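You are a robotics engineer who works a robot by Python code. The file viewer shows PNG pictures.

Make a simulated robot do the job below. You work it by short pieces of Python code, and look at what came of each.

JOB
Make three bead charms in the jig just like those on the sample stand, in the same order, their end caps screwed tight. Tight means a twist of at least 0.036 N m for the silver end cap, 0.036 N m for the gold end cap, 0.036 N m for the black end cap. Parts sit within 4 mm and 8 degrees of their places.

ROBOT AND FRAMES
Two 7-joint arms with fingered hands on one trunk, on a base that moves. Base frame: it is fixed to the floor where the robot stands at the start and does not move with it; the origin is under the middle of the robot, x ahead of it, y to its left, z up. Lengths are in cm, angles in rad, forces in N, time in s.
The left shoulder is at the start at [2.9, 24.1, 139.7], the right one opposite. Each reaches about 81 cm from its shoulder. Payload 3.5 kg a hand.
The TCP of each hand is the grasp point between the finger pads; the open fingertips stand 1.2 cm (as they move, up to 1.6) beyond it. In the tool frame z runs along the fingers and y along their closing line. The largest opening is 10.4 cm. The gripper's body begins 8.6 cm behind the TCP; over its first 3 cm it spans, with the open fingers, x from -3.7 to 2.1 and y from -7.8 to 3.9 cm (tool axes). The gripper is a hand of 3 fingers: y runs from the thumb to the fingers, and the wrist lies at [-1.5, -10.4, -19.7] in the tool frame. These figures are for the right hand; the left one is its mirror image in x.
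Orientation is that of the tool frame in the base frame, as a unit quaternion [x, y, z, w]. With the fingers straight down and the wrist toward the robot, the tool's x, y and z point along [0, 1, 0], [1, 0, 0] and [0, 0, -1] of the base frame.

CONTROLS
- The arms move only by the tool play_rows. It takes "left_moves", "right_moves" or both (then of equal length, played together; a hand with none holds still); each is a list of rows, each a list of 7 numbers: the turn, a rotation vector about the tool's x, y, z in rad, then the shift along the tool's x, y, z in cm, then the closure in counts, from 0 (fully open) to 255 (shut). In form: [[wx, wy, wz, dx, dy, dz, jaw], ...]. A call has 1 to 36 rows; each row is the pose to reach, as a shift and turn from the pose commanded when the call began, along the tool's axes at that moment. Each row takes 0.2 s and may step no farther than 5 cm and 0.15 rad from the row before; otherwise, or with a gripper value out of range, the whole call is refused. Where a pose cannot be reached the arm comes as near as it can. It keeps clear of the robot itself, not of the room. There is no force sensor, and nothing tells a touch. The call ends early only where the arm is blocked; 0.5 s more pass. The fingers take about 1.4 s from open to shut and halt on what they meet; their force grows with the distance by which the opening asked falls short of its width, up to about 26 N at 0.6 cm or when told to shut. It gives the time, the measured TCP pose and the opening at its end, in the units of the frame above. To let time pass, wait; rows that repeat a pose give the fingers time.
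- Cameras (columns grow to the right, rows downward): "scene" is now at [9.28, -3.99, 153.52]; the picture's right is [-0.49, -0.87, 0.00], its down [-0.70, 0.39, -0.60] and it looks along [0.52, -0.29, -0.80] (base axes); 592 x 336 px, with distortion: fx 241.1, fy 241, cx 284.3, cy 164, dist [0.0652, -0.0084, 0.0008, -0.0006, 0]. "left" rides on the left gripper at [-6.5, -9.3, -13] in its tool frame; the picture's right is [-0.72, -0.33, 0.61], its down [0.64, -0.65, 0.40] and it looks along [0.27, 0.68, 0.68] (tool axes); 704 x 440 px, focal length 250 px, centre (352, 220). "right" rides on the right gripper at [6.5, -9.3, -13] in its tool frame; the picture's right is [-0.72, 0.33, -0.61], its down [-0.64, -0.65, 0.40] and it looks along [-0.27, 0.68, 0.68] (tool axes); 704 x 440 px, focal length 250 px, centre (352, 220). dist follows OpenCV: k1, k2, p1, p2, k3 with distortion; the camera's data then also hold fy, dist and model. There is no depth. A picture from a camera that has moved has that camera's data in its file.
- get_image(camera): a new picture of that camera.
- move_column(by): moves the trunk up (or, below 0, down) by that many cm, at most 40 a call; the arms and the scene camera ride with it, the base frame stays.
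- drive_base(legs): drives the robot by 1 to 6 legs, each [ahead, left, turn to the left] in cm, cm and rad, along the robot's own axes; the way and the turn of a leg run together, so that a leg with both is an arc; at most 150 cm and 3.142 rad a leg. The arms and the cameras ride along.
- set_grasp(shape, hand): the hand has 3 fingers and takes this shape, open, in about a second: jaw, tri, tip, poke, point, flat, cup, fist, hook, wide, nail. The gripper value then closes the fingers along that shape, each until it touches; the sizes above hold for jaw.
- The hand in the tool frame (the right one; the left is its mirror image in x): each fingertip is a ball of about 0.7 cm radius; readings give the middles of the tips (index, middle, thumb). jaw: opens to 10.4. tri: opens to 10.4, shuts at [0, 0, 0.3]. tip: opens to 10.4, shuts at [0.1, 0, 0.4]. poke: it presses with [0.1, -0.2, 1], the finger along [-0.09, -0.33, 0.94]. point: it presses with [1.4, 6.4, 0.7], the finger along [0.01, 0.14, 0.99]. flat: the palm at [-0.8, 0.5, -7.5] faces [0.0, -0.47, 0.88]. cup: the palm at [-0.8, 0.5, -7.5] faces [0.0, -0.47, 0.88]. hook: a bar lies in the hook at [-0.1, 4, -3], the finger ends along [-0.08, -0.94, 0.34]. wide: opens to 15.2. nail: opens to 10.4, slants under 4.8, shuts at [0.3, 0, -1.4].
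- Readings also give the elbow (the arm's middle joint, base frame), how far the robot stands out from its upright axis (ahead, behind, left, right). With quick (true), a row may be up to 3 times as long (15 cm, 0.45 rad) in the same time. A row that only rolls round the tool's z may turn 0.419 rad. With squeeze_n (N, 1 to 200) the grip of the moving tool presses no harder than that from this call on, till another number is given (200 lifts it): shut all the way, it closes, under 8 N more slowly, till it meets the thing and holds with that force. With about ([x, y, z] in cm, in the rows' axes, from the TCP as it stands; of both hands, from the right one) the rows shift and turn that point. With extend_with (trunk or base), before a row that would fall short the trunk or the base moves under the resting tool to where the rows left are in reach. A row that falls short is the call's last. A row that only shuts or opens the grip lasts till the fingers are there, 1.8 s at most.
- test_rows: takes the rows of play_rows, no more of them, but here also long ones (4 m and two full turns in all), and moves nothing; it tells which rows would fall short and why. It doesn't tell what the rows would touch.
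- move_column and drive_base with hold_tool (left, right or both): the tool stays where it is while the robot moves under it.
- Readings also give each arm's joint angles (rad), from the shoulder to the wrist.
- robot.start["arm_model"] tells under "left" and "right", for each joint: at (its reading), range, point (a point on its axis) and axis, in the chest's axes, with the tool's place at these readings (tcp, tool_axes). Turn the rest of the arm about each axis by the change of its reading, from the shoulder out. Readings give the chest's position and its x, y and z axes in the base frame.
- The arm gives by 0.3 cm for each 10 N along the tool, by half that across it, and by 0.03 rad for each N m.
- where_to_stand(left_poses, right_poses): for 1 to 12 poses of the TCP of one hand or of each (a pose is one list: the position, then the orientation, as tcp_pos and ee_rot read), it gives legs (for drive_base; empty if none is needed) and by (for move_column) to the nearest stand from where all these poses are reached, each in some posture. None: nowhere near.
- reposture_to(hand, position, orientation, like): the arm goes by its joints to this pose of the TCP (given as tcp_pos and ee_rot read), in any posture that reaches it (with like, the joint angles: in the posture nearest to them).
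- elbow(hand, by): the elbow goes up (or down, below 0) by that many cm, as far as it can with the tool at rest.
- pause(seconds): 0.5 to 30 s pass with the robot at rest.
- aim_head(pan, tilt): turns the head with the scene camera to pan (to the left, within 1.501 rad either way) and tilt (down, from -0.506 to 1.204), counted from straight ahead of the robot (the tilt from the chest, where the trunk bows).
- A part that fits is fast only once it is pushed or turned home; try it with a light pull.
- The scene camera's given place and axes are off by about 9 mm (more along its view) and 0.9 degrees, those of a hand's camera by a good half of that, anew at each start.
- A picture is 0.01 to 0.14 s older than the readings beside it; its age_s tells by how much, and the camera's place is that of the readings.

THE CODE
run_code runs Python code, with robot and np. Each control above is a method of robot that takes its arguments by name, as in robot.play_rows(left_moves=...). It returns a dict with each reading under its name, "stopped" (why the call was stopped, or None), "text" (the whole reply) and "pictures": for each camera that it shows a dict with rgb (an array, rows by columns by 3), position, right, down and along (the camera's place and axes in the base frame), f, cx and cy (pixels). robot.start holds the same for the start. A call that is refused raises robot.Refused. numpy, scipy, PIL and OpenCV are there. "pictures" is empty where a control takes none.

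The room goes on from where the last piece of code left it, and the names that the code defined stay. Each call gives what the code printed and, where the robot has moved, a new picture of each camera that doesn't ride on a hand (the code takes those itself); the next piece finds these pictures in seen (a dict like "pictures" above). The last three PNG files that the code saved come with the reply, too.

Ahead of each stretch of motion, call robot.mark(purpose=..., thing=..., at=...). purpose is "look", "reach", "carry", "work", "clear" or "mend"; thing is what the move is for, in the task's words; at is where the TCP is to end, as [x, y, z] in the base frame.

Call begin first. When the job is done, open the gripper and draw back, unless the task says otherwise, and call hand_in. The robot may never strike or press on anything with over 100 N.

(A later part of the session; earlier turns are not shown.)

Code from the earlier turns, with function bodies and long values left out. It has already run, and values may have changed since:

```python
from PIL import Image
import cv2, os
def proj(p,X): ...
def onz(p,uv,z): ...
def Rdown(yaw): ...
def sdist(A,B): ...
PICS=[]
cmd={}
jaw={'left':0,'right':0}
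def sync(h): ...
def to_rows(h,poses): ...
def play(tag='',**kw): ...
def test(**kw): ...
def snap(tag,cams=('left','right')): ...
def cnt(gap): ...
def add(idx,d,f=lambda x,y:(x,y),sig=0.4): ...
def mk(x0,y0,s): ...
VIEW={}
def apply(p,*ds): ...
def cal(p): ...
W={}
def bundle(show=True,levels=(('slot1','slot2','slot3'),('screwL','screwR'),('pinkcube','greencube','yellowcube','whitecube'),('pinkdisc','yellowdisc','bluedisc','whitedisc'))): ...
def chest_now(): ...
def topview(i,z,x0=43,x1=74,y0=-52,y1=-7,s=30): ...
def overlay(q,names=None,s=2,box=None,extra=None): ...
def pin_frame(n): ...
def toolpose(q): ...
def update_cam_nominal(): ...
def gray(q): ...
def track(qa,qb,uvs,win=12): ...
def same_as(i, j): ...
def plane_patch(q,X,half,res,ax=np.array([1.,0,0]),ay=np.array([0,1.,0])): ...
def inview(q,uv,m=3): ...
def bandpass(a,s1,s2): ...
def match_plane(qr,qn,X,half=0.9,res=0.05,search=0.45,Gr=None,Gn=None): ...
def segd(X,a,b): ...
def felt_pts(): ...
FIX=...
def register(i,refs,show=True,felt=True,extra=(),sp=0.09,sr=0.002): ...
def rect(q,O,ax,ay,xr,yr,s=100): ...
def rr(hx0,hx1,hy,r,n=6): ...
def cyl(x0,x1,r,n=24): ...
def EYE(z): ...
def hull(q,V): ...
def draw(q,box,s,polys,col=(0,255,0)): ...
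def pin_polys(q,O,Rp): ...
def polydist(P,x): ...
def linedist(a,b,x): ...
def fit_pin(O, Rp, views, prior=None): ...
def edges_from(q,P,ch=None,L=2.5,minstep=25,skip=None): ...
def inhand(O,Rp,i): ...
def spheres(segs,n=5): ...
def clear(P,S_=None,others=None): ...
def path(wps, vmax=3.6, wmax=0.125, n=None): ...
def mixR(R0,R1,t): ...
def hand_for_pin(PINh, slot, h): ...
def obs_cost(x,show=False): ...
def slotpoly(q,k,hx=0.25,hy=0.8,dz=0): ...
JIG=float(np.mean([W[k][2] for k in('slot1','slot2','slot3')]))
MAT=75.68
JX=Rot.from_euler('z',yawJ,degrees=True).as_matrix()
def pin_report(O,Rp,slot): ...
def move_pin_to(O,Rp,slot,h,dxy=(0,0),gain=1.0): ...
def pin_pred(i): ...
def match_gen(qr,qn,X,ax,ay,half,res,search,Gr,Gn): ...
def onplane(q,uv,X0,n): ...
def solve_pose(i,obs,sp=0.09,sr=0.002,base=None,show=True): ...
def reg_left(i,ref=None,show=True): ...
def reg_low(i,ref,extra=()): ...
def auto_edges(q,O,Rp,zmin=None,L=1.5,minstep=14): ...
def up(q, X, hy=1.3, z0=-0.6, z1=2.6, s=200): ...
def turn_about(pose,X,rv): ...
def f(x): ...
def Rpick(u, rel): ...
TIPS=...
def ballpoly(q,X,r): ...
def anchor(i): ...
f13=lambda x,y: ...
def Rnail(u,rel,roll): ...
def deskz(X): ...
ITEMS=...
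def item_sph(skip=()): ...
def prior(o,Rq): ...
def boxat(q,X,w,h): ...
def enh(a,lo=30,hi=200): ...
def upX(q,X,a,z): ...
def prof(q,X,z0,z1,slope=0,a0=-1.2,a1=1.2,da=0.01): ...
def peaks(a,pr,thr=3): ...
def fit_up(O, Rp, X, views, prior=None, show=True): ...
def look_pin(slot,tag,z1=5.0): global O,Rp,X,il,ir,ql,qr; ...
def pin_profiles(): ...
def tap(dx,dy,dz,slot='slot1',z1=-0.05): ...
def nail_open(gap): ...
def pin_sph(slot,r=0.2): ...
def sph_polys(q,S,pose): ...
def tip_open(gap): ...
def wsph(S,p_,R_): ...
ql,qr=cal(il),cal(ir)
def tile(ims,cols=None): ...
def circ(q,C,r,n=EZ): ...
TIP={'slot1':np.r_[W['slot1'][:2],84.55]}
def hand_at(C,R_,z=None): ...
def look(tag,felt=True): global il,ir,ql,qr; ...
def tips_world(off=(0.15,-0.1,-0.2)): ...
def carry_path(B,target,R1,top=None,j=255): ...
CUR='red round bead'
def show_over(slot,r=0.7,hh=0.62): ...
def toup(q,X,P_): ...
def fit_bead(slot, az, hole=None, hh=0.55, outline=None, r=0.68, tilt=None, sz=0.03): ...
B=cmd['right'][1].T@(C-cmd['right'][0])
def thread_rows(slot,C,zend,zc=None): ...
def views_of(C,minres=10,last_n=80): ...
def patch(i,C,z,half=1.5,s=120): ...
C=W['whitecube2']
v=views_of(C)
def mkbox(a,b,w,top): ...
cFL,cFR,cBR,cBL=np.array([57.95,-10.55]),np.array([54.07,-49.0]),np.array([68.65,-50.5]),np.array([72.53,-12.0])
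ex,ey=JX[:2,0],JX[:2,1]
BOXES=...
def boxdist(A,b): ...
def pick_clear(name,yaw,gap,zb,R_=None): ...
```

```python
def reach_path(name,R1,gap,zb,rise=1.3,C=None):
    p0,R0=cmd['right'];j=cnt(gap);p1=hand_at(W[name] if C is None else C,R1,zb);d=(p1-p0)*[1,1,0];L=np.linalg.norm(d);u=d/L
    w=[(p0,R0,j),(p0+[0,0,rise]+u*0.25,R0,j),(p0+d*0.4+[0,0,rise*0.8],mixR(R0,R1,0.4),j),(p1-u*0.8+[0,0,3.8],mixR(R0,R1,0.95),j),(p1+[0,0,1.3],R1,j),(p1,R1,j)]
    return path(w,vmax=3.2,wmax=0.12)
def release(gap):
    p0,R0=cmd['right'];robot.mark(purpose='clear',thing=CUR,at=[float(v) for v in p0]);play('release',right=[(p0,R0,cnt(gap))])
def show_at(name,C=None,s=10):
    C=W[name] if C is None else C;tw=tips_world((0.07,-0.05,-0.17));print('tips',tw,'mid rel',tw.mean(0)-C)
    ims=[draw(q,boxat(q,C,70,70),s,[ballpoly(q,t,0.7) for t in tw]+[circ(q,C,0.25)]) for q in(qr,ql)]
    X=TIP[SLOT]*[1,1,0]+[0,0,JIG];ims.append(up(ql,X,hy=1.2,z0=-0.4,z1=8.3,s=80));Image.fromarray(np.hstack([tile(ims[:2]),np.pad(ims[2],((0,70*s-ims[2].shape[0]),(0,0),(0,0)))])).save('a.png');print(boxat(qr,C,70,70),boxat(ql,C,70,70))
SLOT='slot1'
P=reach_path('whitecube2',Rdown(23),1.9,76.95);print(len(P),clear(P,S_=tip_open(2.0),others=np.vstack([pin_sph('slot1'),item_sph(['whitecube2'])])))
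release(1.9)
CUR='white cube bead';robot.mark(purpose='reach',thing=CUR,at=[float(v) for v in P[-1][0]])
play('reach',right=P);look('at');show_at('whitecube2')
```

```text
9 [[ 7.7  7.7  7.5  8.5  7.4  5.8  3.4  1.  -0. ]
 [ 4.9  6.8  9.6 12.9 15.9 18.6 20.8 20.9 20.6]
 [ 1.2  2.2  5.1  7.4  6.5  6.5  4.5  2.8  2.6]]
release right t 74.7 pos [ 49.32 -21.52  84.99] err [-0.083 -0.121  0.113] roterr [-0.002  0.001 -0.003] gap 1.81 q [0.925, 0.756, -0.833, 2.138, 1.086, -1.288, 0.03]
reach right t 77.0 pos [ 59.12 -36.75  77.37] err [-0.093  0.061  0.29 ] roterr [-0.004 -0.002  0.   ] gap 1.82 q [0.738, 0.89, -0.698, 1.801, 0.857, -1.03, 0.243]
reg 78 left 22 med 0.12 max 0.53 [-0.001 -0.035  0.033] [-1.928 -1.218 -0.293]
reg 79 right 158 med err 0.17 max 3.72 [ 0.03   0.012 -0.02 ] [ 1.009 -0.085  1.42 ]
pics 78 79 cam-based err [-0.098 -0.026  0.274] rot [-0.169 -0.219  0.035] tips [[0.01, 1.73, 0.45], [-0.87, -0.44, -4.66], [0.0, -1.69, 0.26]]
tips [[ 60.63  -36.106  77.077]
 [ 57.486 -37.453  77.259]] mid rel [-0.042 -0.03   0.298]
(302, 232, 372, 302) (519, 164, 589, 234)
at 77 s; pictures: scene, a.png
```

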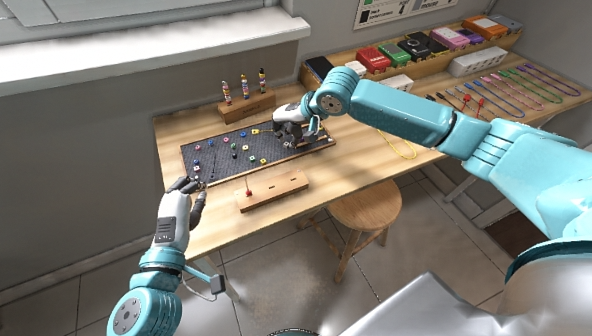

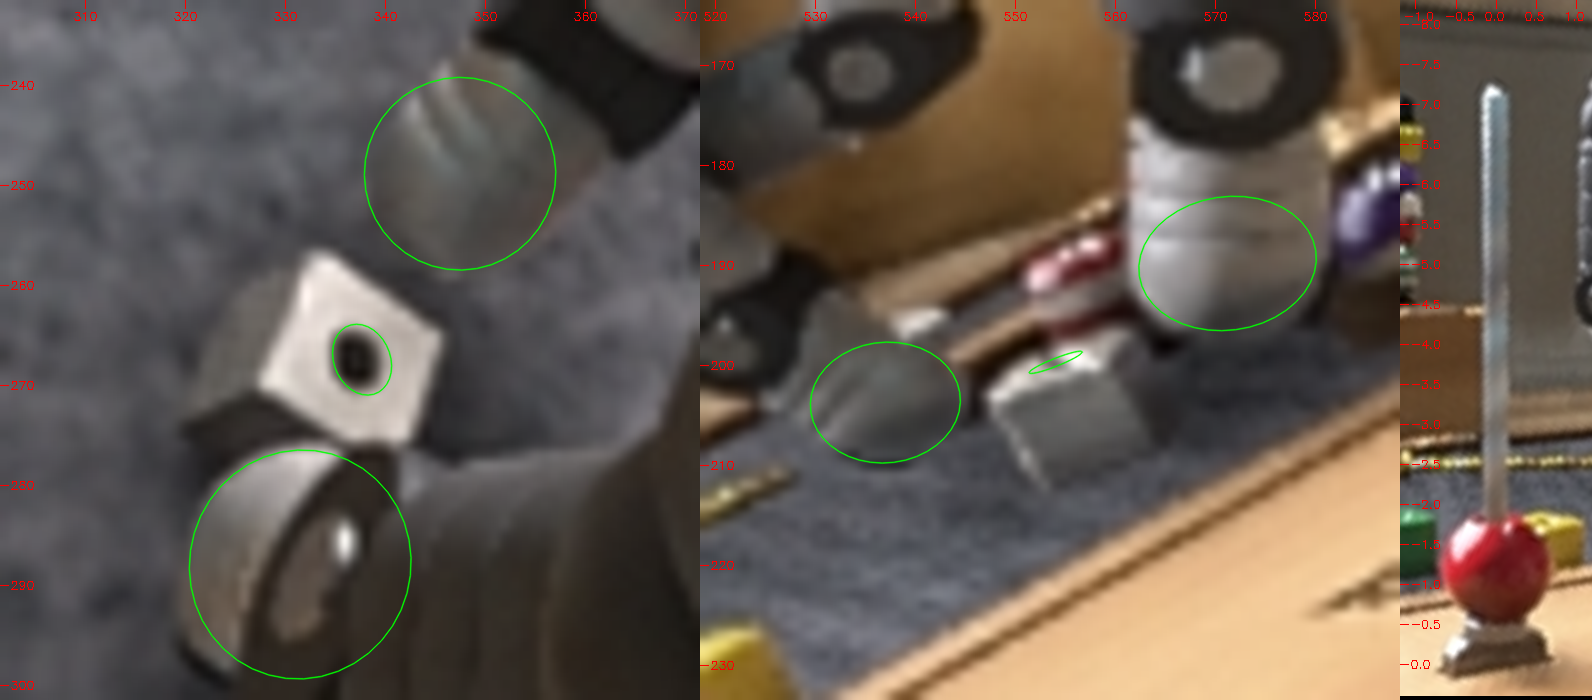

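```python
def locate(name,uv,z=None):
    z=W[name][2] if z is None else z;X=onz(qr,uv,z);print(name,'moved',(X-W[name])[:2]);W[name]=np.r_[X[:2],W[name][2]];ITEMS[name]=W[name]
def grip(name,zb,sq=6,extra=-0.08,dxy=(0,0)):
    p0,R0=cmd['right'];pg=hand_at(W[name],R0,zb+extra)+np.r_[dxy,0];print('move',pg-p0)
    robot.mark(purpose='reach',thing=CUR,at=[float(v) for v in pg])
    play('grip',right=[(p0+(pg-p0)*[.9,.9,.5],R0,jaw['right']),(pg,R0,jaw['right']),(pg,R0,255)],squeeze_n=sq)
    ITEMS.pop(name,None);FIX.pop(name,None);look('grip');show_at(name)
TP=np.array([0.1,-0.04,0.2])
locate('whitecube2',mk(302,232,10)(357,357));grip('whitecube2',76.45)
```

```text
whitecube2 moved [-0.028  0.037]
move [ 0.033  0.047 -0.783]
grip right t 79.0 pos [ 59.33 -36.87  76.75] err [ 0.182 -0.081  0.179] roterr [ 0.003 -0.003 -0.001] gap 0.63 q [0.731, 0.881, -0.702, 1.785, 0.846, -1.012, 0.237]
reg 80 left 22 med 0.07 max 0.42 [ 0.004 -0.046  0.018] [-1.497 -1.212 -0.851]
reg 81 right 151 med err 0.21 max 3.65 [-0.066 -0.006 -0.048] [-0.867  0.714 -0.238]
pics 80 81 cam-based err [ 0.115 -0.     0.211] rot [ 0.063 -0.224 -0.071] tips [[0.01, 1.03, 0.44], [-0.82, -0.26, -5.24], [0.0, -1.3, 0.35]]
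tips [[ 60.136 -36.334  76.517]
 [ 57.993 -37.252  76.593]] mid rel [-0.008 -0.08  -0.315]
(306, 231, 376, 301) (518, 165, 588, 235)
at 79 s; pictures: scene, a.png
```

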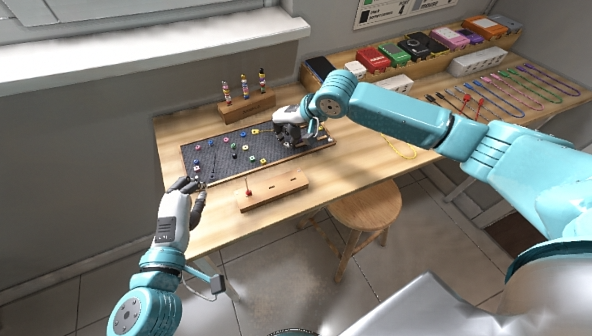

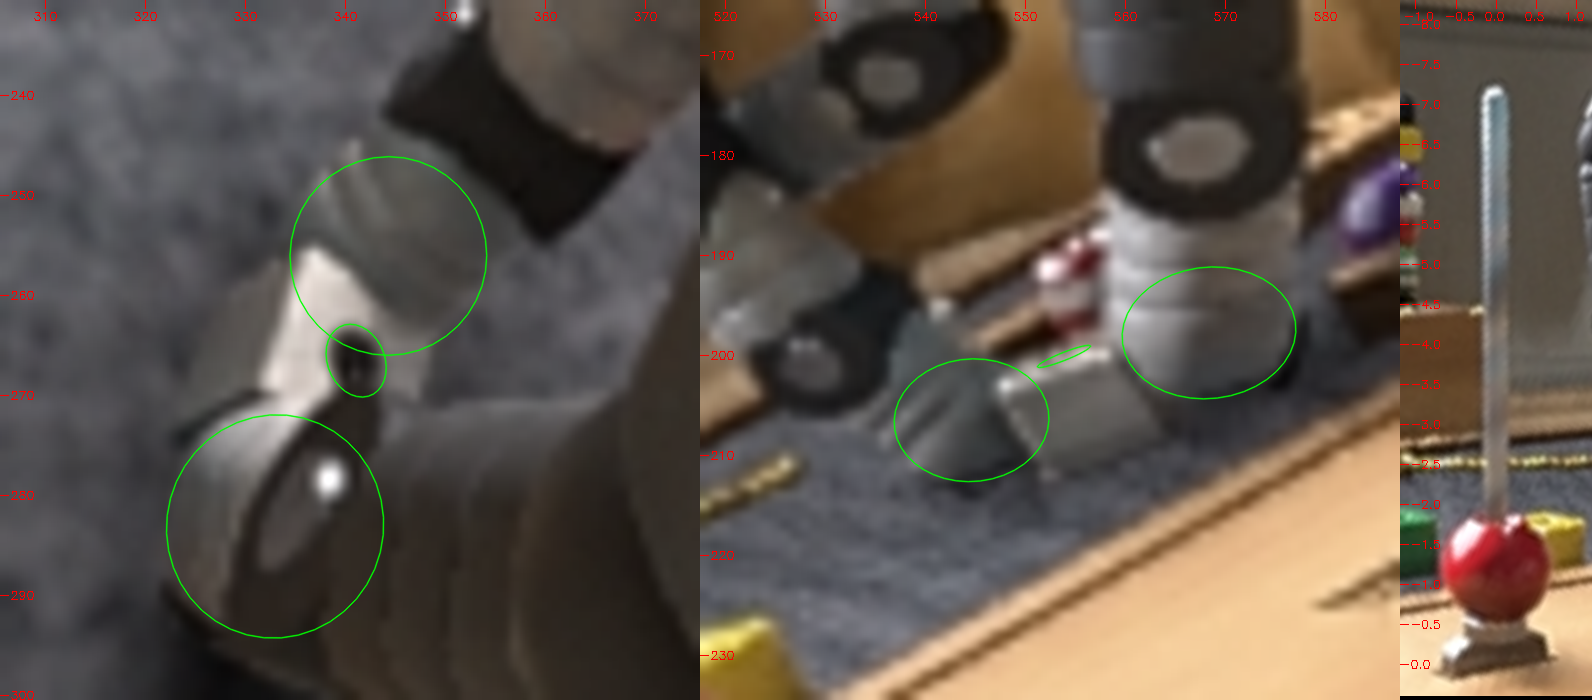

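```python
def carry(C,hh,yaw=55,above=0.5,r=0.7,top=None,R1=None):
    global B
    p0,R0=cmd['right'];B=R0.T@(np.array(C)-p0);print('in hand',B)
    P=carry_path(B,TIP[SLOT]+[0,0,hh+above+0.1],Rdown(yaw) if R1 is None else R1,top=top)
    oth=np.vstack([pin_sph(k,0.2 if k==SLOT else 0.85) for k in TIP]);print(len(P),clear(P,S_=np.vstack([tip_open(1.3),np.r_[B,0.9]]),others=oth))
    robot.mark(purpose='carry',thing=CUR,at=[float(v) for v in P[-1][0]])
    play('carry',right=P);look('over');show_over(SLOT,r,hh)
carry(W['whitecube2']-[0,0,0.58],0.6)
```

```text
in hand [ 0.146 -0.148  0.49 ]
10 [[ 0.5  2.7  4.7  6.2  7.4  8.5  8.1  8.2  7.8  7.5]
 [20.8 21.  19.2 16.9 14.6 12.1  9.7  7.5  5.9  5.2]
 [12.8 13.8 14.5 12.3  9.8  7.2  4.7  2.4  0.7  0.2]]
carry right t 81.5 pos [ 49.19 -21.5   85.97] err [-0.213 -0.032 -0.27 ] roterr [-0.001  0.003  0.002] gap 0.53 q [0.92, 0.749, -0.806, 2.176, 1.037, -1.328, 0.134]
reg 82 left 24 med 0.09 max 0.34 [ 0.014 -0.044  0.04 ] [-1.898 -1.351 -0.675]
reg 83 right 27 med err 0.13 max 1.51 [-0.05  -0.007  0.065] [0.306 0.213 0.996]
pics 82 83 cam-based err [ 0.002 -0.005 -0.347] rot [-0.031  0.263  0.03 ] tips [[0.01, 1.03, 0.44], [-0.8, -0.19, -5.78], [0.13, -1.18, 0.35]]
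bead rel tip [-0.001 -0.005  0.854]
(299, 238, 363, 302)
at 81 s; pictures: scene, a.png
```

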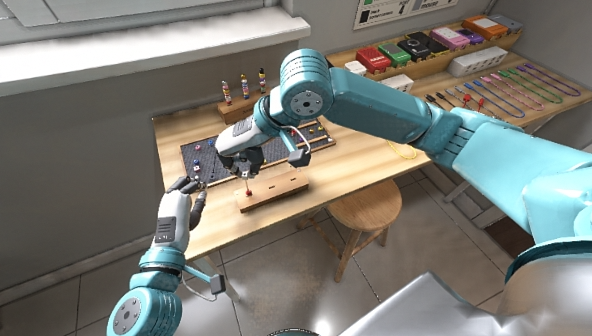

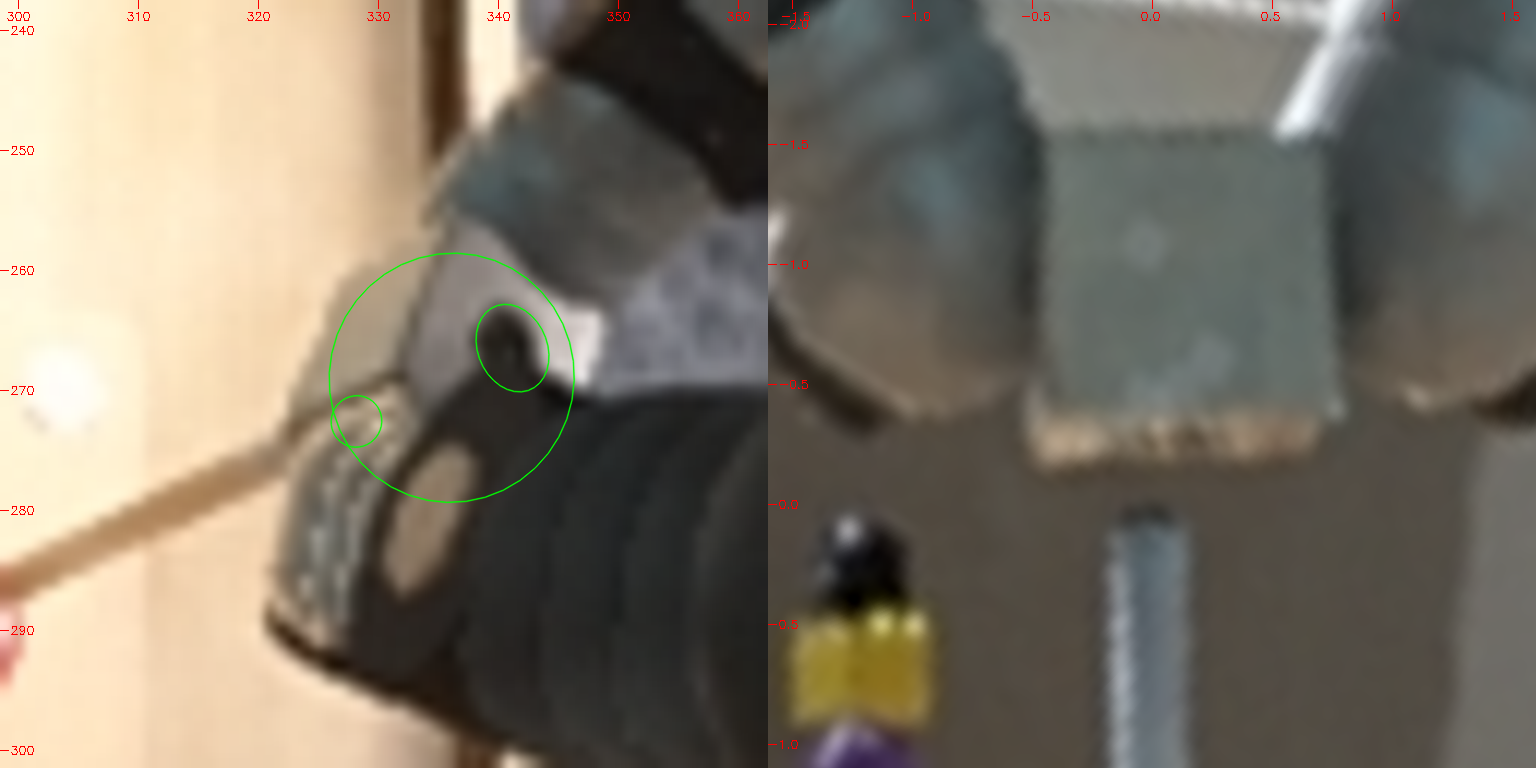

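```python
def thread(C,zc,zend):
    global B
    B=cmd['right'][1].T@(C-cmd['right'][0]);P=thread_rows(SLOT,C,zend,zc)
    robot.mark(purpose='carry',thing=CUR,at=[float(v) for v in P[-1][0]]);play('thread',right=P);look('thread')
f_=mk(299,238,12)
C,n=fit_bead('slot1',(0.14+0.01,0.88),hole=f_(505,348),hh=0.56,sz=0.08)
thread(C,0.88,-0.1);show_over(SLOT,0.7,0.6)
```

```text
bead rel tip [-0.146 -0.061  0.981] lean deg [0.425 0.682] sd [0.032 0.024 0.046] [1.702 1.679] res [-0.6  1.4 -0.5  0.7] in hand [ 0.235 -0.278  0.363]
thread right t 82.5 pos [ 49.49 -21.5   84.95] err [-0.061 -0.087  0.037] roterr [0.    0.002 0.001] gap 0.55 q [0.902, 0.747, -0.817, 2.161, 1.019, -1.307, 0.12]
reg 84 left 23 med 0.1 max 0.44 [ 0.002 -0.042  0.023] [-2.062 -1.27  -0.384]
reg 85 right 27 med err 0.16 max 1.61 [-0.019  0.082  0.034] [ 1.688 -0.498 -1.771]
pics 84 85 cam-based err [ 0.025  0.06  -0.044] rot [-0.019 -0.014  0.014] tips [[0.01, 1.03, 0.44], [-0.8, -0.19, -5.78], [0.13, -1.18, 0.35]]
bead rel tip [ 0.025  0.06  -0.043]
(306, 236, 370, 300)
at 83 s; pictures: scene, a.png
```

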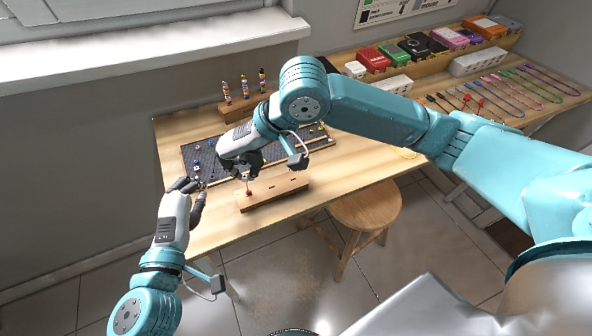

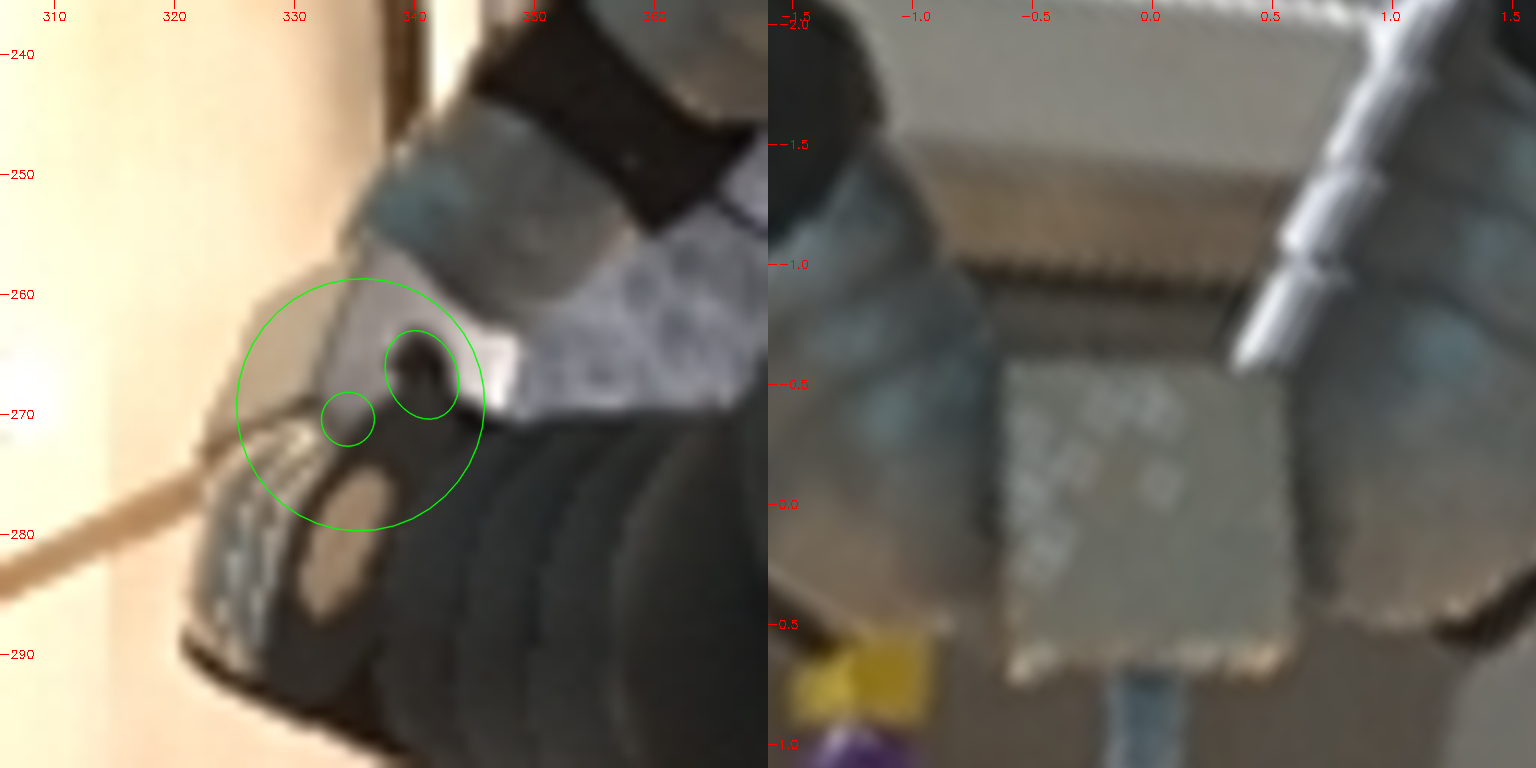

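```python
REFS=[11,6,17,29,43,69,79]
P=reach_path('redstripe',Rdown(83),2.0,76.9);print(len(P),clear(P,S_=tip_open(2.0),others=np.vstack([pin_sph('slot1'),item_sph(['redstripe'])])))
release(1.9)
CUR='red striped bead';robot.mark(purpose='reach',thing=CUR,at=[float(v) for v in P[-1][0]])
play('reach',right=P);look('at');print(W['redstripe']);show_at('redstripe',np.r_[W['redstripe'][:2],MAT+1.45])
```

```text
11 [[ 7.6  7.7  7.6  8.8  8.5  7.8  6.8  5.4  3.1  0.9 -0. ]
 [ 4.9  6.4  8.6 11.1 13.6 16.1 18.4 20.5 22.1 22.4 22.4]
 [ 1.   2.1  4.4  7.   7.4  7.4  6.5  4.6  3.   1.7  1. ]]
release right t 84.1 pos [ 49.5  -21.52  84.95] err [-0.076 -0.167  0.081] roterr [ 0.002 -0.001 -0.004] gap 1.84 q [0.902, 0.747, -0.817, 2.161, 1.019, -1.307, 0.12]
reach right t 86.7 pos [ 61.75 -40.79  77.21] err [-0.073 -0.124  0.11 ] roterr [-0.002  0.002 -0.004] gap 1.84 q [1.094, 0.674, -0.726, 0.981, 1.58, -1.445, -1.403]
reg 86 left 22 med 0.14 max 0.85 [ 0.004 -0.045  0.032] [-2.074 -1.391 -0.337]
reg 87 right 104 med err 0.55 max 1.93 [-0.014  0.032 -0.178] [ 1.345 -6.105 -4.642]
pics 86 87 cam-based err [ 0.003 -0.025  0.184] rot [-0.07   0.153  0.056] tips [[0.01, 1.74, 0.39], [-0.95, -0.44, -4.69], [0.01, -1.83, 0.32]]
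[ 61.719 -40.694  76.572]
tips [[ 61.95  -39.004  77.062]
 [ 61.519 -42.548  77.137]] mid rel [ 0.015 -0.082 -0.03 ]
(305, 231, 375, 301) (521, 154, 591, 224)
at 87 s; pictures: scene, a.png
```

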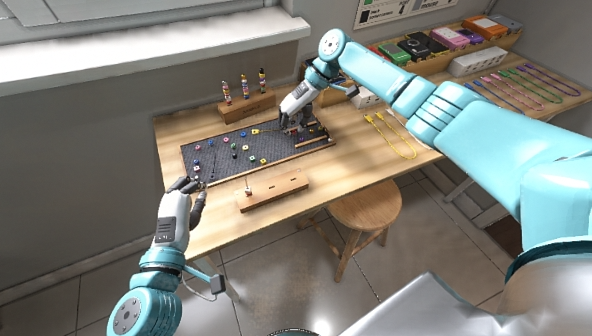

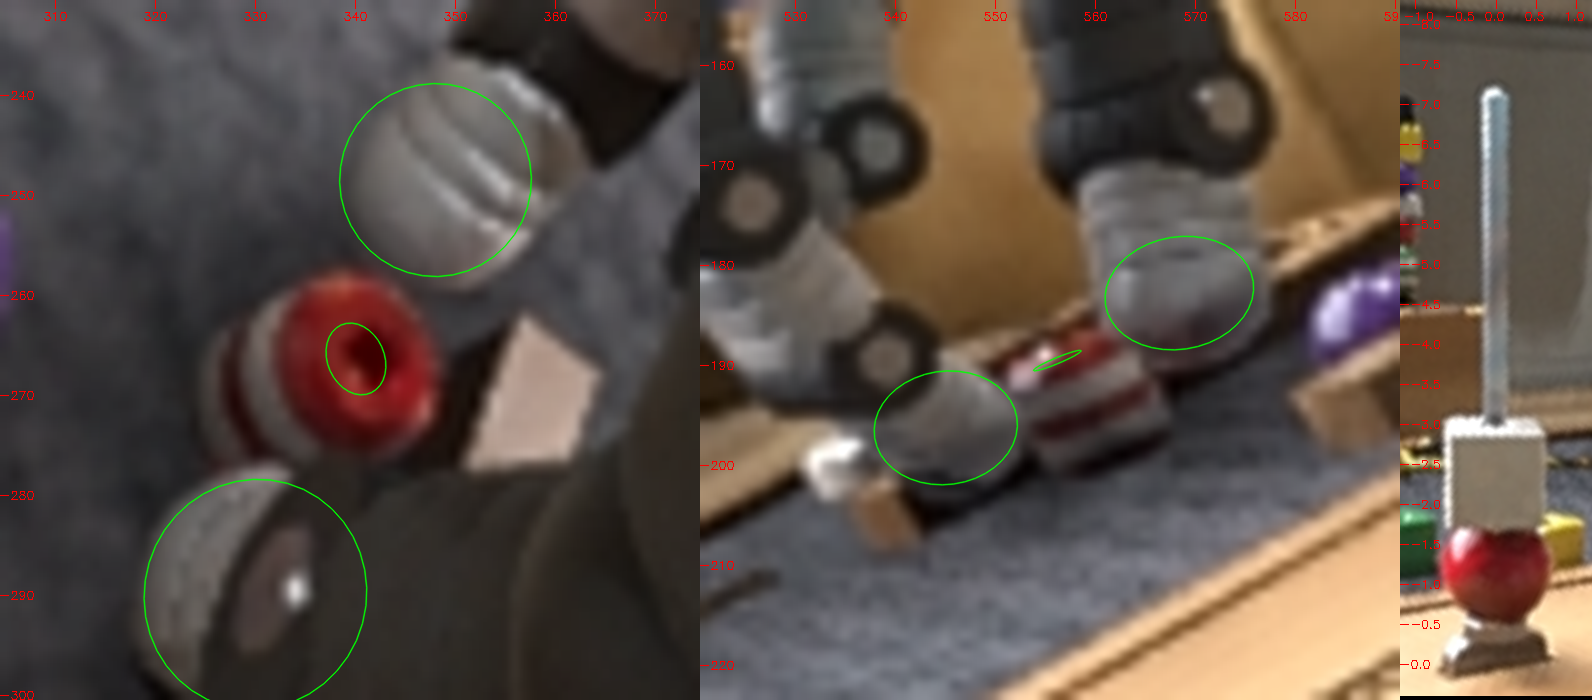

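```python
locate('redstripe',mk(305,231,10)(362,356),MAT+1.42);grip('redstripe',76.72,extra=0)
```

```text
redstripe moved [0.053 0.062]
move [ 0.051  0.087 -0.365]
grip right t 88.7 pos [ 61.97 -40.72  76.8 ] err [ 0.094 -0.116 -0.12 ] roterr [-0.001 -0.001 -0.007] gap 0.69 q [1.091, 0.667, -0.726, 0.974, 1.576, -1.438, -1.408]
reg 88 left 23 med 0.15 max 0.54 [ 0.004 -0.045  0.025] [-2.172 -1.331 -0.33 ]
reg 89 right 107 med err 0.58 max 2.07 [ 0.116  0.034 -0.178] [ 2.263 -4.14  -3.596]
pics 88 89 cam-based err [ 0.001 -0.028  0.063] rot [-0.14  -0.152 -0.057] tips [[0.11, 1.13, 0.34], [-0.92, -0.27, -5.27], [0.01, -1.21, 0.26]]
tips [[ 61.83  -39.539  76.809]
 [ 61.644 -41.873  76.898]] mid rel [-0.034 -0.074  0.281]
(302, 232, 372, 302) (522, 158, 592, 228)
at 89 s; pictures: scene, a.png
```

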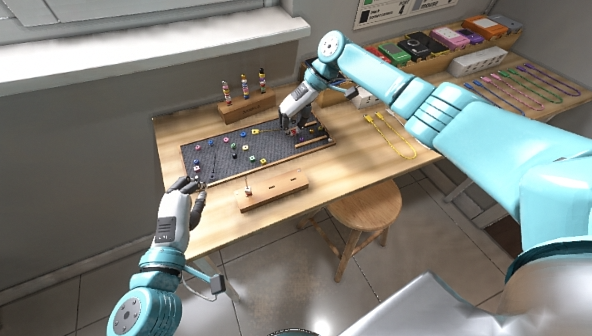

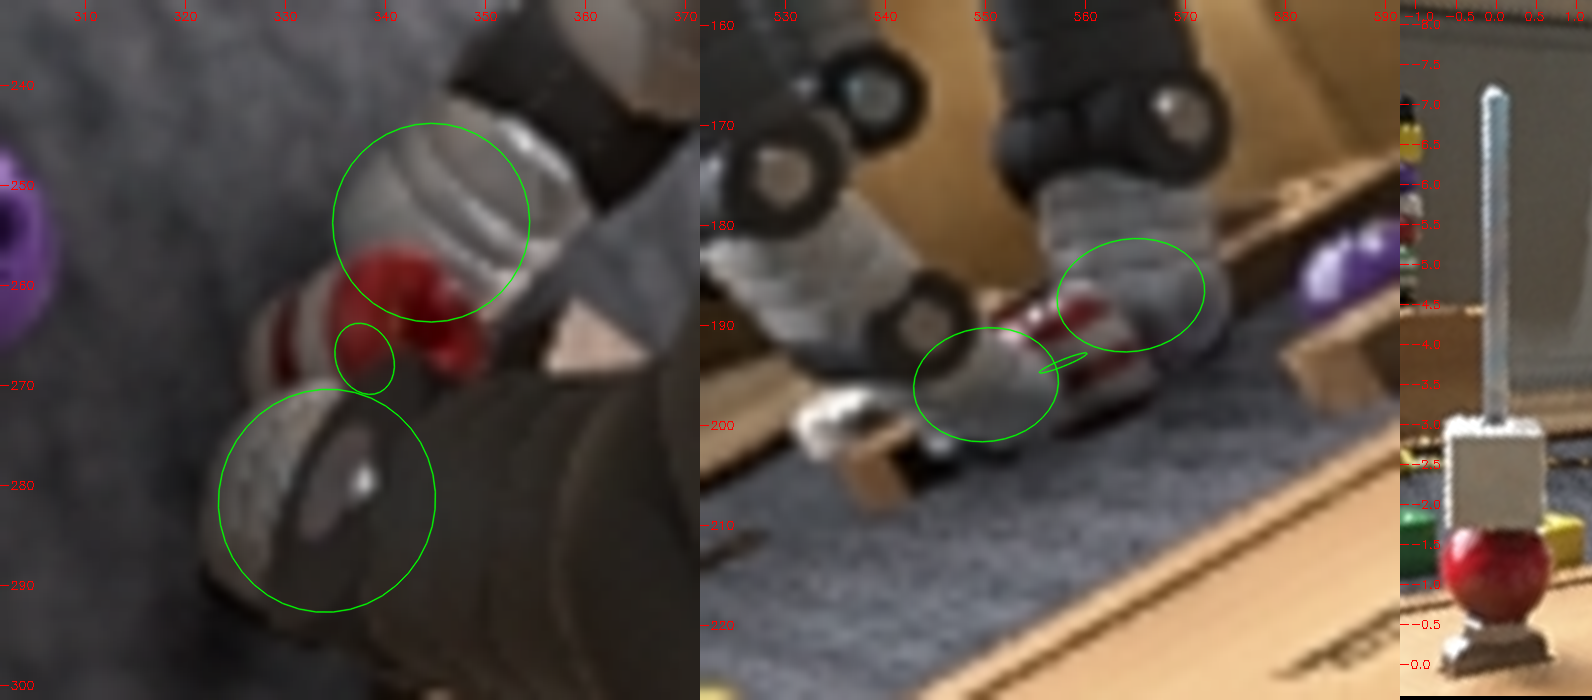

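```python
p0,R0=cmd['right'];carry(p0+R0@np.array([0.17,-0.12,0.40]),0.73,yaw=58,above=0.55)
```

```text
in hand [ 0.17 -0.12  0.4 ]
11 [[ 0.8  3.1  5.   6.3  7.3  8.2  9.5  8.7  8.4  8.   7.7]
 [22.6 22.2 20.3 18.2 16.  13.8 11.5  9.4  7.4  5.9  5.2]
 [18.6 18.1 16.  13.7 11.4  9.4  7.2  4.9  2.6  0.9  0.4]]
carry right t 91.4 pos [ 49.1  -21.53  86.29] err [-0.305 -0.036 -0.04 ] roterr [ 0.005  0.003 -0.003] gap 0.69 q [0.942, 0.771, -0.824, 2.168, 1.091, -1.299, 0.084]
reg 90 left 24 med 0.07 max 0.53 [ 0.012 -0.034  0.048] [-1.838 -1.224 -0.718]
reg 91 right 50 med err 0.1 max 1.54 [-0.07   0.046  0.053] [ 2.744 -0.773 -0.246]
pics 90 91 cam-based err [-0.202  0.014 -0.182] rot [ 0.366  0.154 -0.051] tips [[0.11, 1.13, 0.34], [-0.86, -0.19, -5.8], [0.01, -1.21, 0.26]]
bead rel tip [-0.203  0.016  1.199]
(299, 239, 363, 303)
at 91 s; pictures: scene, a.png
```

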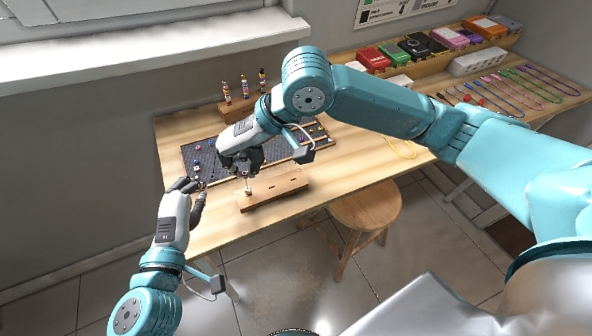

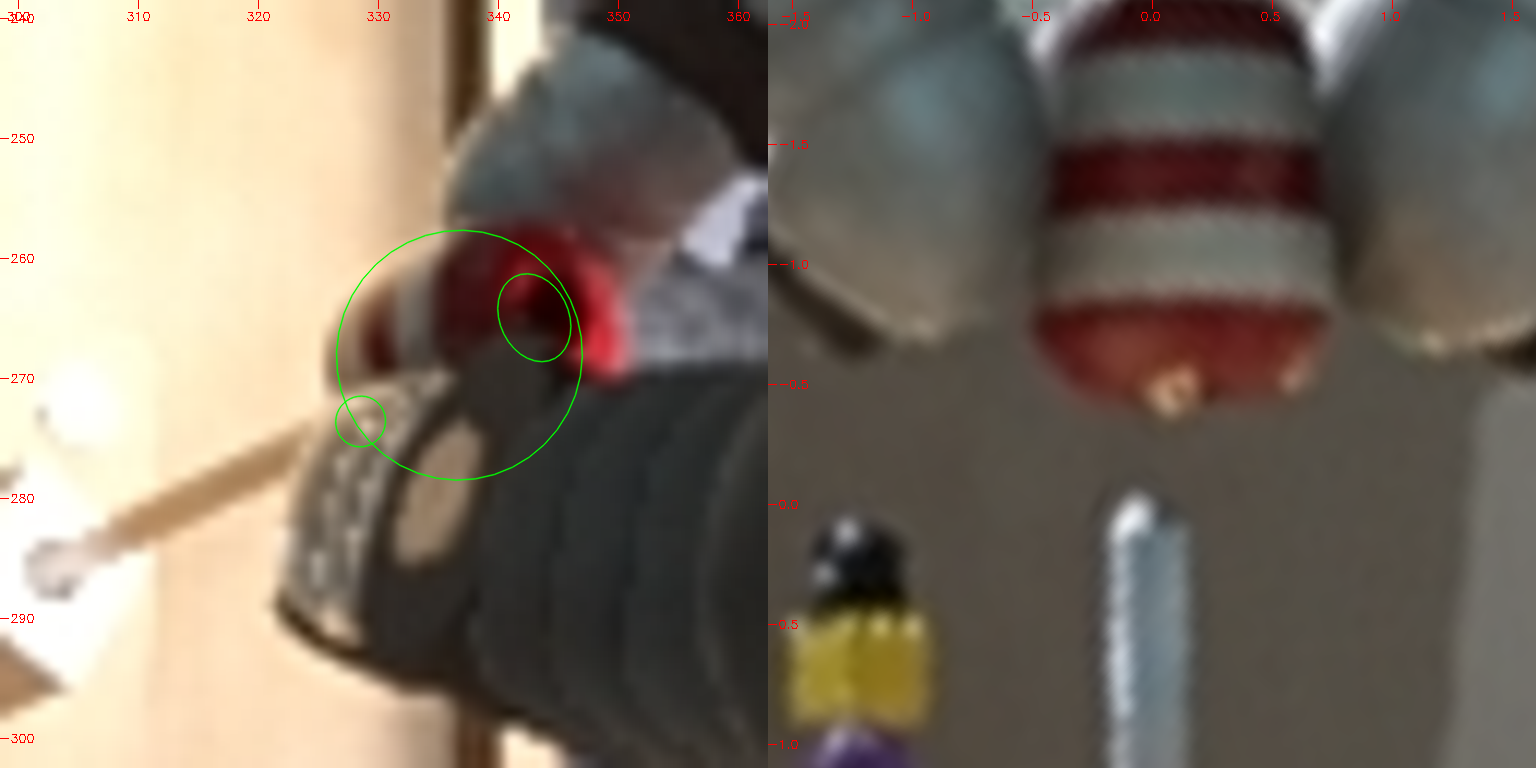

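```python
f_=mk(299,239,12)
C,n=fit_bead('slot1',(0.135+0.015,1.26),hole=f_(545,308),hh=0.74,sz=0.08)
thread(C,1.26,0.0);show_over(SLOT,0.6,0.78)
```

```text
bead rel tip [-0.24   0.009  1.312] lean deg [0.392 0.643] sd [0.033 0.025 0.045] [1.695 1.655] res [-0.4  1.1 -0.4  0.5] in hand [ 0.198 -0.145  0.287]
thread right t 92.5 pos [ 49.57 -21.65  84.99] err [ 0.127 -0.16   0.102] roterr [-0.    -0.002 -0.002] gap 0.69 q [0.923, 0.768, -0.836, 2.138, 1.075, -1.269, 0.056]
reg 92 left 24 med 0.1 max 0.59 [ 0.004 -0.037  0.031] [-1.988 -1.227 -0.536]
reg 93 right 50 med err 0.09 max 1.53 [-0.103  0.081  0.027] [0.181 0.243 0.403]
pics 92 93 cam-based err [ 0.201 -0.064  0.006] rot [-0.041 -0.032  0.027] tips [[0.11, 1.13, 0.34], [-0.86, -0.19, -5.8], [0.01, -1.21, 0.26]]
bead rel tip [ 0.201 -0.064  0.058]
(304, 233, 368, 297)
at 93 s; pictures: scene, a.png
```

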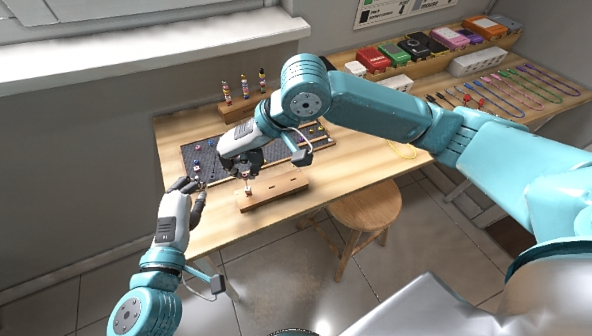

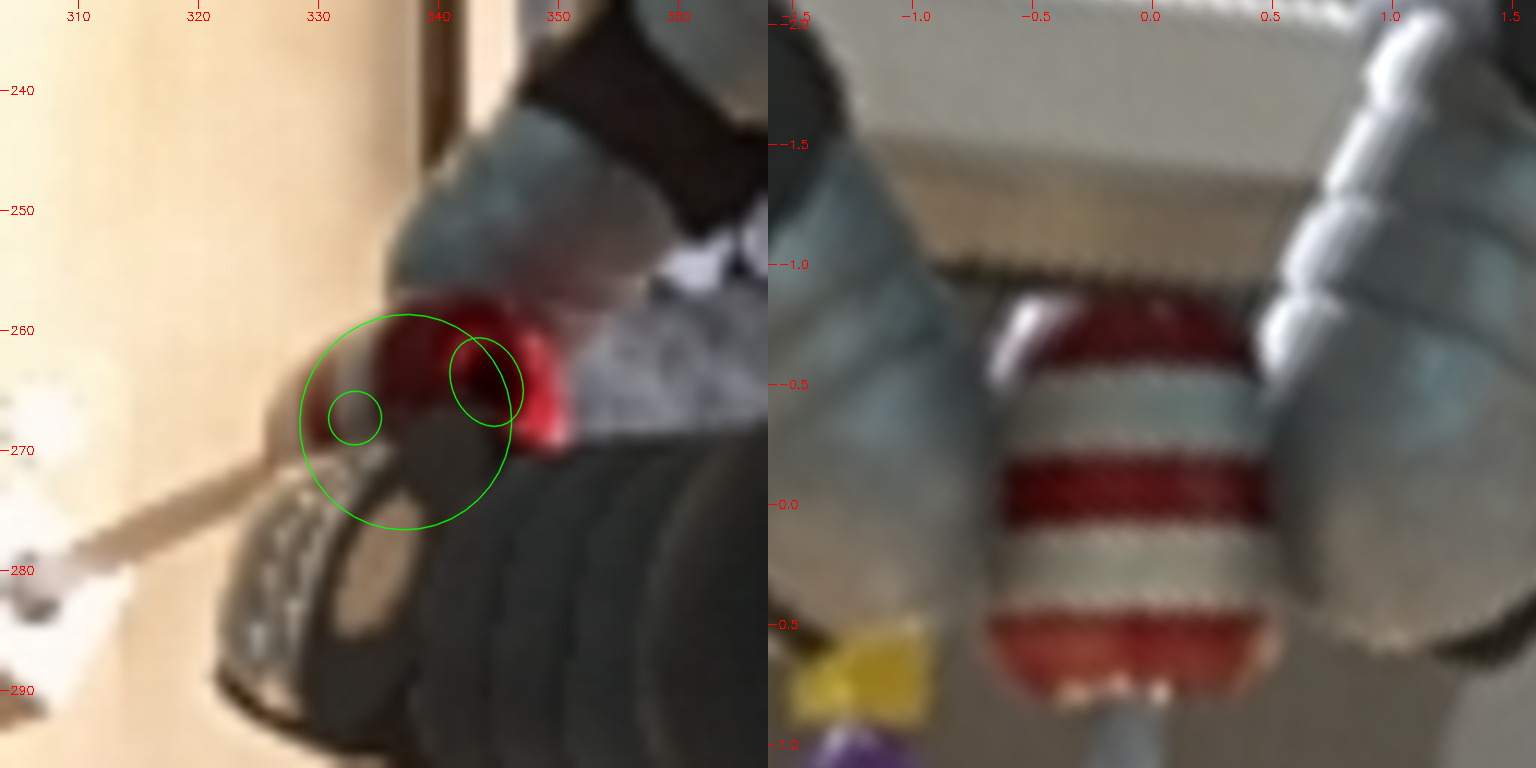

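```python
def item_sph(skip=()):
    o=[]
    for k,v in ITEMS.items():
        if k in skip: continue
        if 'disc' in k: o+=[[v[0]+0.42*np.cos(t),v[1]+0.42*np.sin(t),MAT+0.38,0.4] for t in np.arange(6)*np.pi/3]
        elif 'stripe' in k: o+=[[v[0],v[1],MAT+z,0.63] for z in(0.5,0.8,1.1)]
        elif 'cap' in k: o+=[[v[0],v[1],MAT+z,0.62] for z in(0.4,0.8)]
        elif 'cube' in k: o+=[[v[0],v[1],MAT+0.65,0.9]]
        else: o+=[[v[0],v[1],MAT+0.65,0.7]]
    return np.array(o).reshape(-1,4)
print([(y,)+pick_clear('yellowdisc',y,2.2,76.38) for y in range(-10,141,5)])
C=W['yellowdisc'];v=views_of(C,last_n=100);print(v)
Image.fromarray(tile([patch(i,C,C[2],1.3,140) for i in v[-12:]],4)).save('a.png')
```

```text
[(-10, 0.11, 'greencube'), (-5, 0.01, 'greencube'), (0, -0.03, 'greencube'), (5, -0.01, 'greencube'), (10, 0.07, 'greencube'), (15, 0.21, 'greencube'), (20, 0.38, 'greencube'), (25, 0.29, 'greenstripe'), (30, 0.08, 'greenstripe'), (35, -0.12, 'greenstripe'), (40, -0.31, 'greenstripe'), (45, -0.47, 'greenstripe'), (50, -0.6, 'greenstripe'), (55, -0.66, 'greenstripe'), (60, -0.63, 'greenstripe'), (65, -0.54, 'greenstripe'), (70, -0.39, 'greenstripe'), (75, -0.21, 'greenstripe'), (80, -0.01, 'greenstripe'), (85, 0.19, 'greenstripe'), (90, 0.37, 'blackcap'), (95, 0.22, 'blackcap'), (100, 0.12, 'blackcap'), (105, 0.06, 'blackcap'), (110, 0.06, 'blackcap'), (115, 0.12, 'blackcap'), (120, 0.22, 'blackcap'), (125, 0.37, 'blackcap'), (130, 0.54, 'blackcap'), (135, 0.71, 'blackcap'), (140, 0.9, 'blackcap')]
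[2, 4, 6, 11, 13, 17, 29, 31, 33, 35, 37, 49, 69, 71, 73, 75, 77, 79, 81, 83, 85, 87, 89, 91, 93]
at 93 s; pictures: a.png
```

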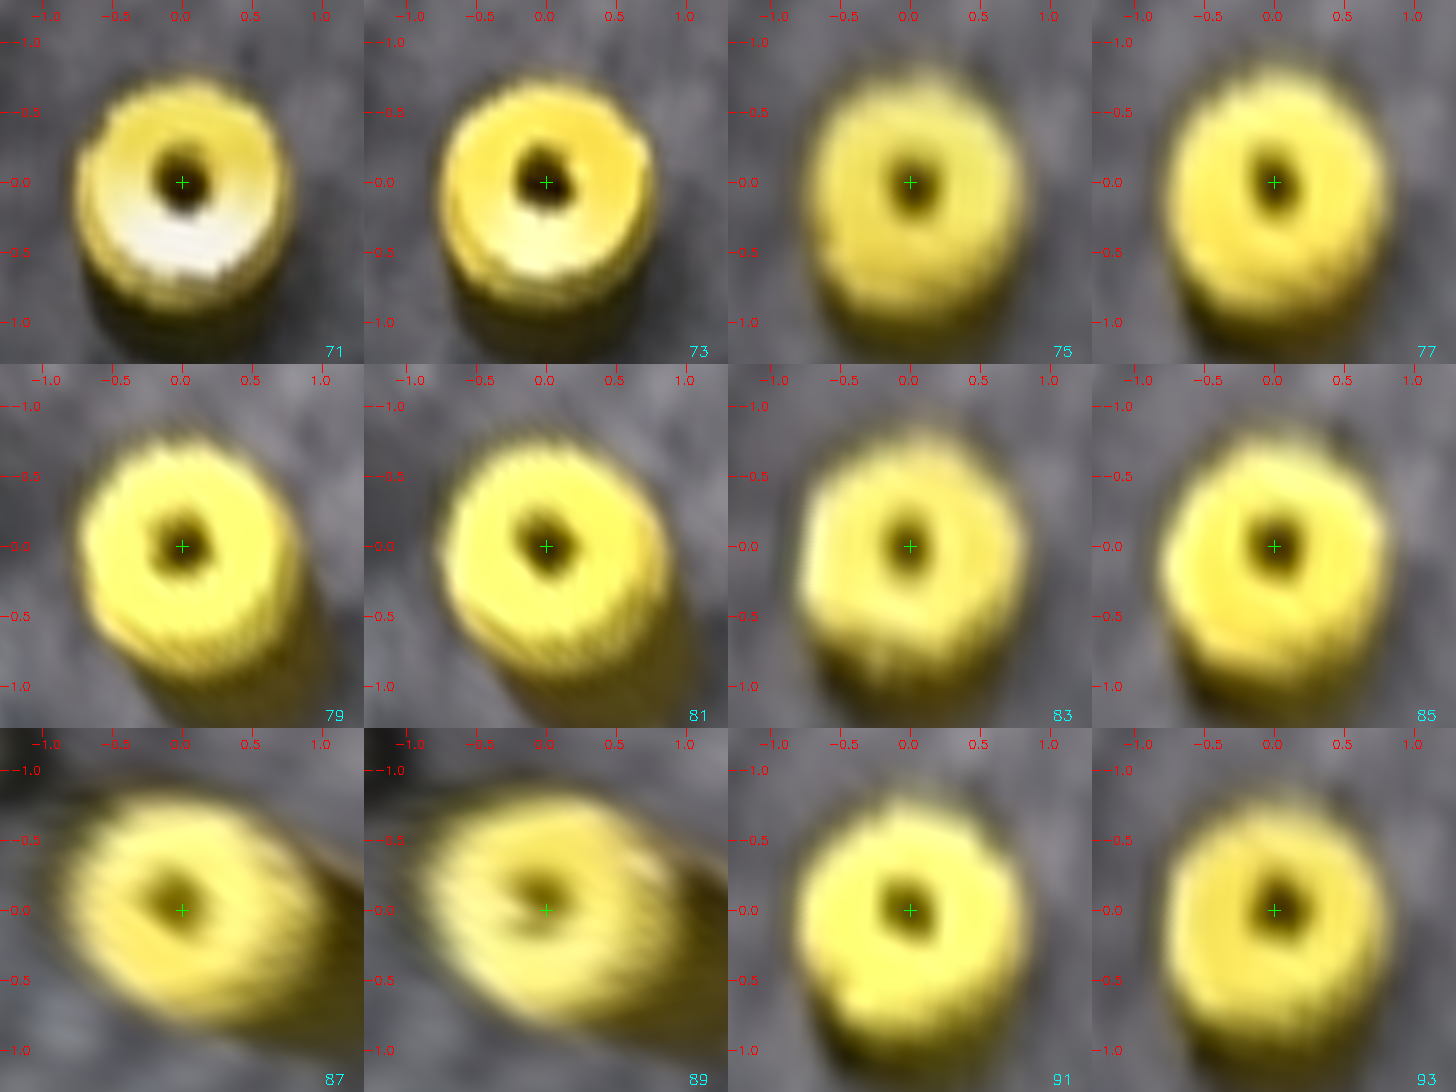

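```python
_look=look
def look(tag):
    global ERR
    pc=cmd['right'][0].copy();_look(tag);ERR=cmd['right'][0]-pc
def thread_rows(slot,C,zend,zc=None):
    p0,R0=cmd['right'];d=(TIP[slot]-C+0.4*ERR)*[1,1,0];zc=(C-TIP[slot])[2] if zc is None else zc;dz=zend-zc
    return [(p0+d+[0,0,-0.05],R0,255),(p0+d+[0,0,dz*0.3],R0,255),(p0+d+[0,0,dz*0.65],R0,255),(p0+d+[0,0,dz],R0,255)]
def next_bead(name,label,yaw,gap,zb=76.9,top=None,rise=1.3,relgap=None):
    global CUR
    P=reach_path(name,Rdown(yaw),gap,zb,rise=rise);print(len(P),clear(P,S_=tip_open(gap+0.1),others=np.vstack([pin_sph(k,0.2 if k==SLOT else 0.85) for k in TIP]+[item_sph([name])])))
    release(relgap or gap)
    CUR=label;robot.mark(purpose='reach',thing=CUR,at=[float(v) for v in P[-1][0]])
    play('reach',right=P);look('at');show_at(name,None if top is None else np.r_[W[name][:2],MAT+top])
next_bead('yellowdisc','yellow disc bead',21,2.0)
```

```text
9 [[ 7.7  7.7  8.3  8.5  7.4  5.6  3.2  0.9 -0. ]
 [ 4.9  5.7  7.2  9.2 11.1 12.8 11.9 10.6 10.2]
 [ 1.2  2.1  3.9  5.8  6.4  4.5  2.3  0.8  0.5]]
release right t 94.3 pos [ 49.58 -21.65  85.  ] err [-0.064 -0.096  0.105] roterr [ 0.001 -0.002 -0.002] gap 1.69 q [0.923, 0.768, -0.834, 2.138, 1.075, -1.269, 0.056]
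reach right t 96.5 pos [ 63.63 -26.91  77.15] err [-0.009 -0.085  0.05 ] roterr [0.    0.    0.001] gap 1.99 q [0.913, 0.581, -0.834, 1.639, 0.653, -1.143, 0.391]
reg 94 left 21 med 0.12 max 0.8 [ 0.007 -0.035  0.043] [-1.824 -1.345 -0.328]
reg 95 right 131 med err 0.21 max 4.56 [-0.009 -0.034 -0.085] [1.916 0.583 0.657]
pics 94 95 cam-based err [-0.06  -0.047  0.081] rot [-0.03  -0.089 -0.012] tips [[-0.01, 1.63, 0.37], [-0.86, -0.35, -4.63], [0.02, -1.78, 0.35]]
tips [[ 65.033 -26.25   76.983]
 [ 61.839 -27.443  76.999]] mid rel [-0.13  -0.101  0.554]
(300, 233, 370, 303) (426, 212, 496, 282)
at 97 s; pictures: scene, a.png
```

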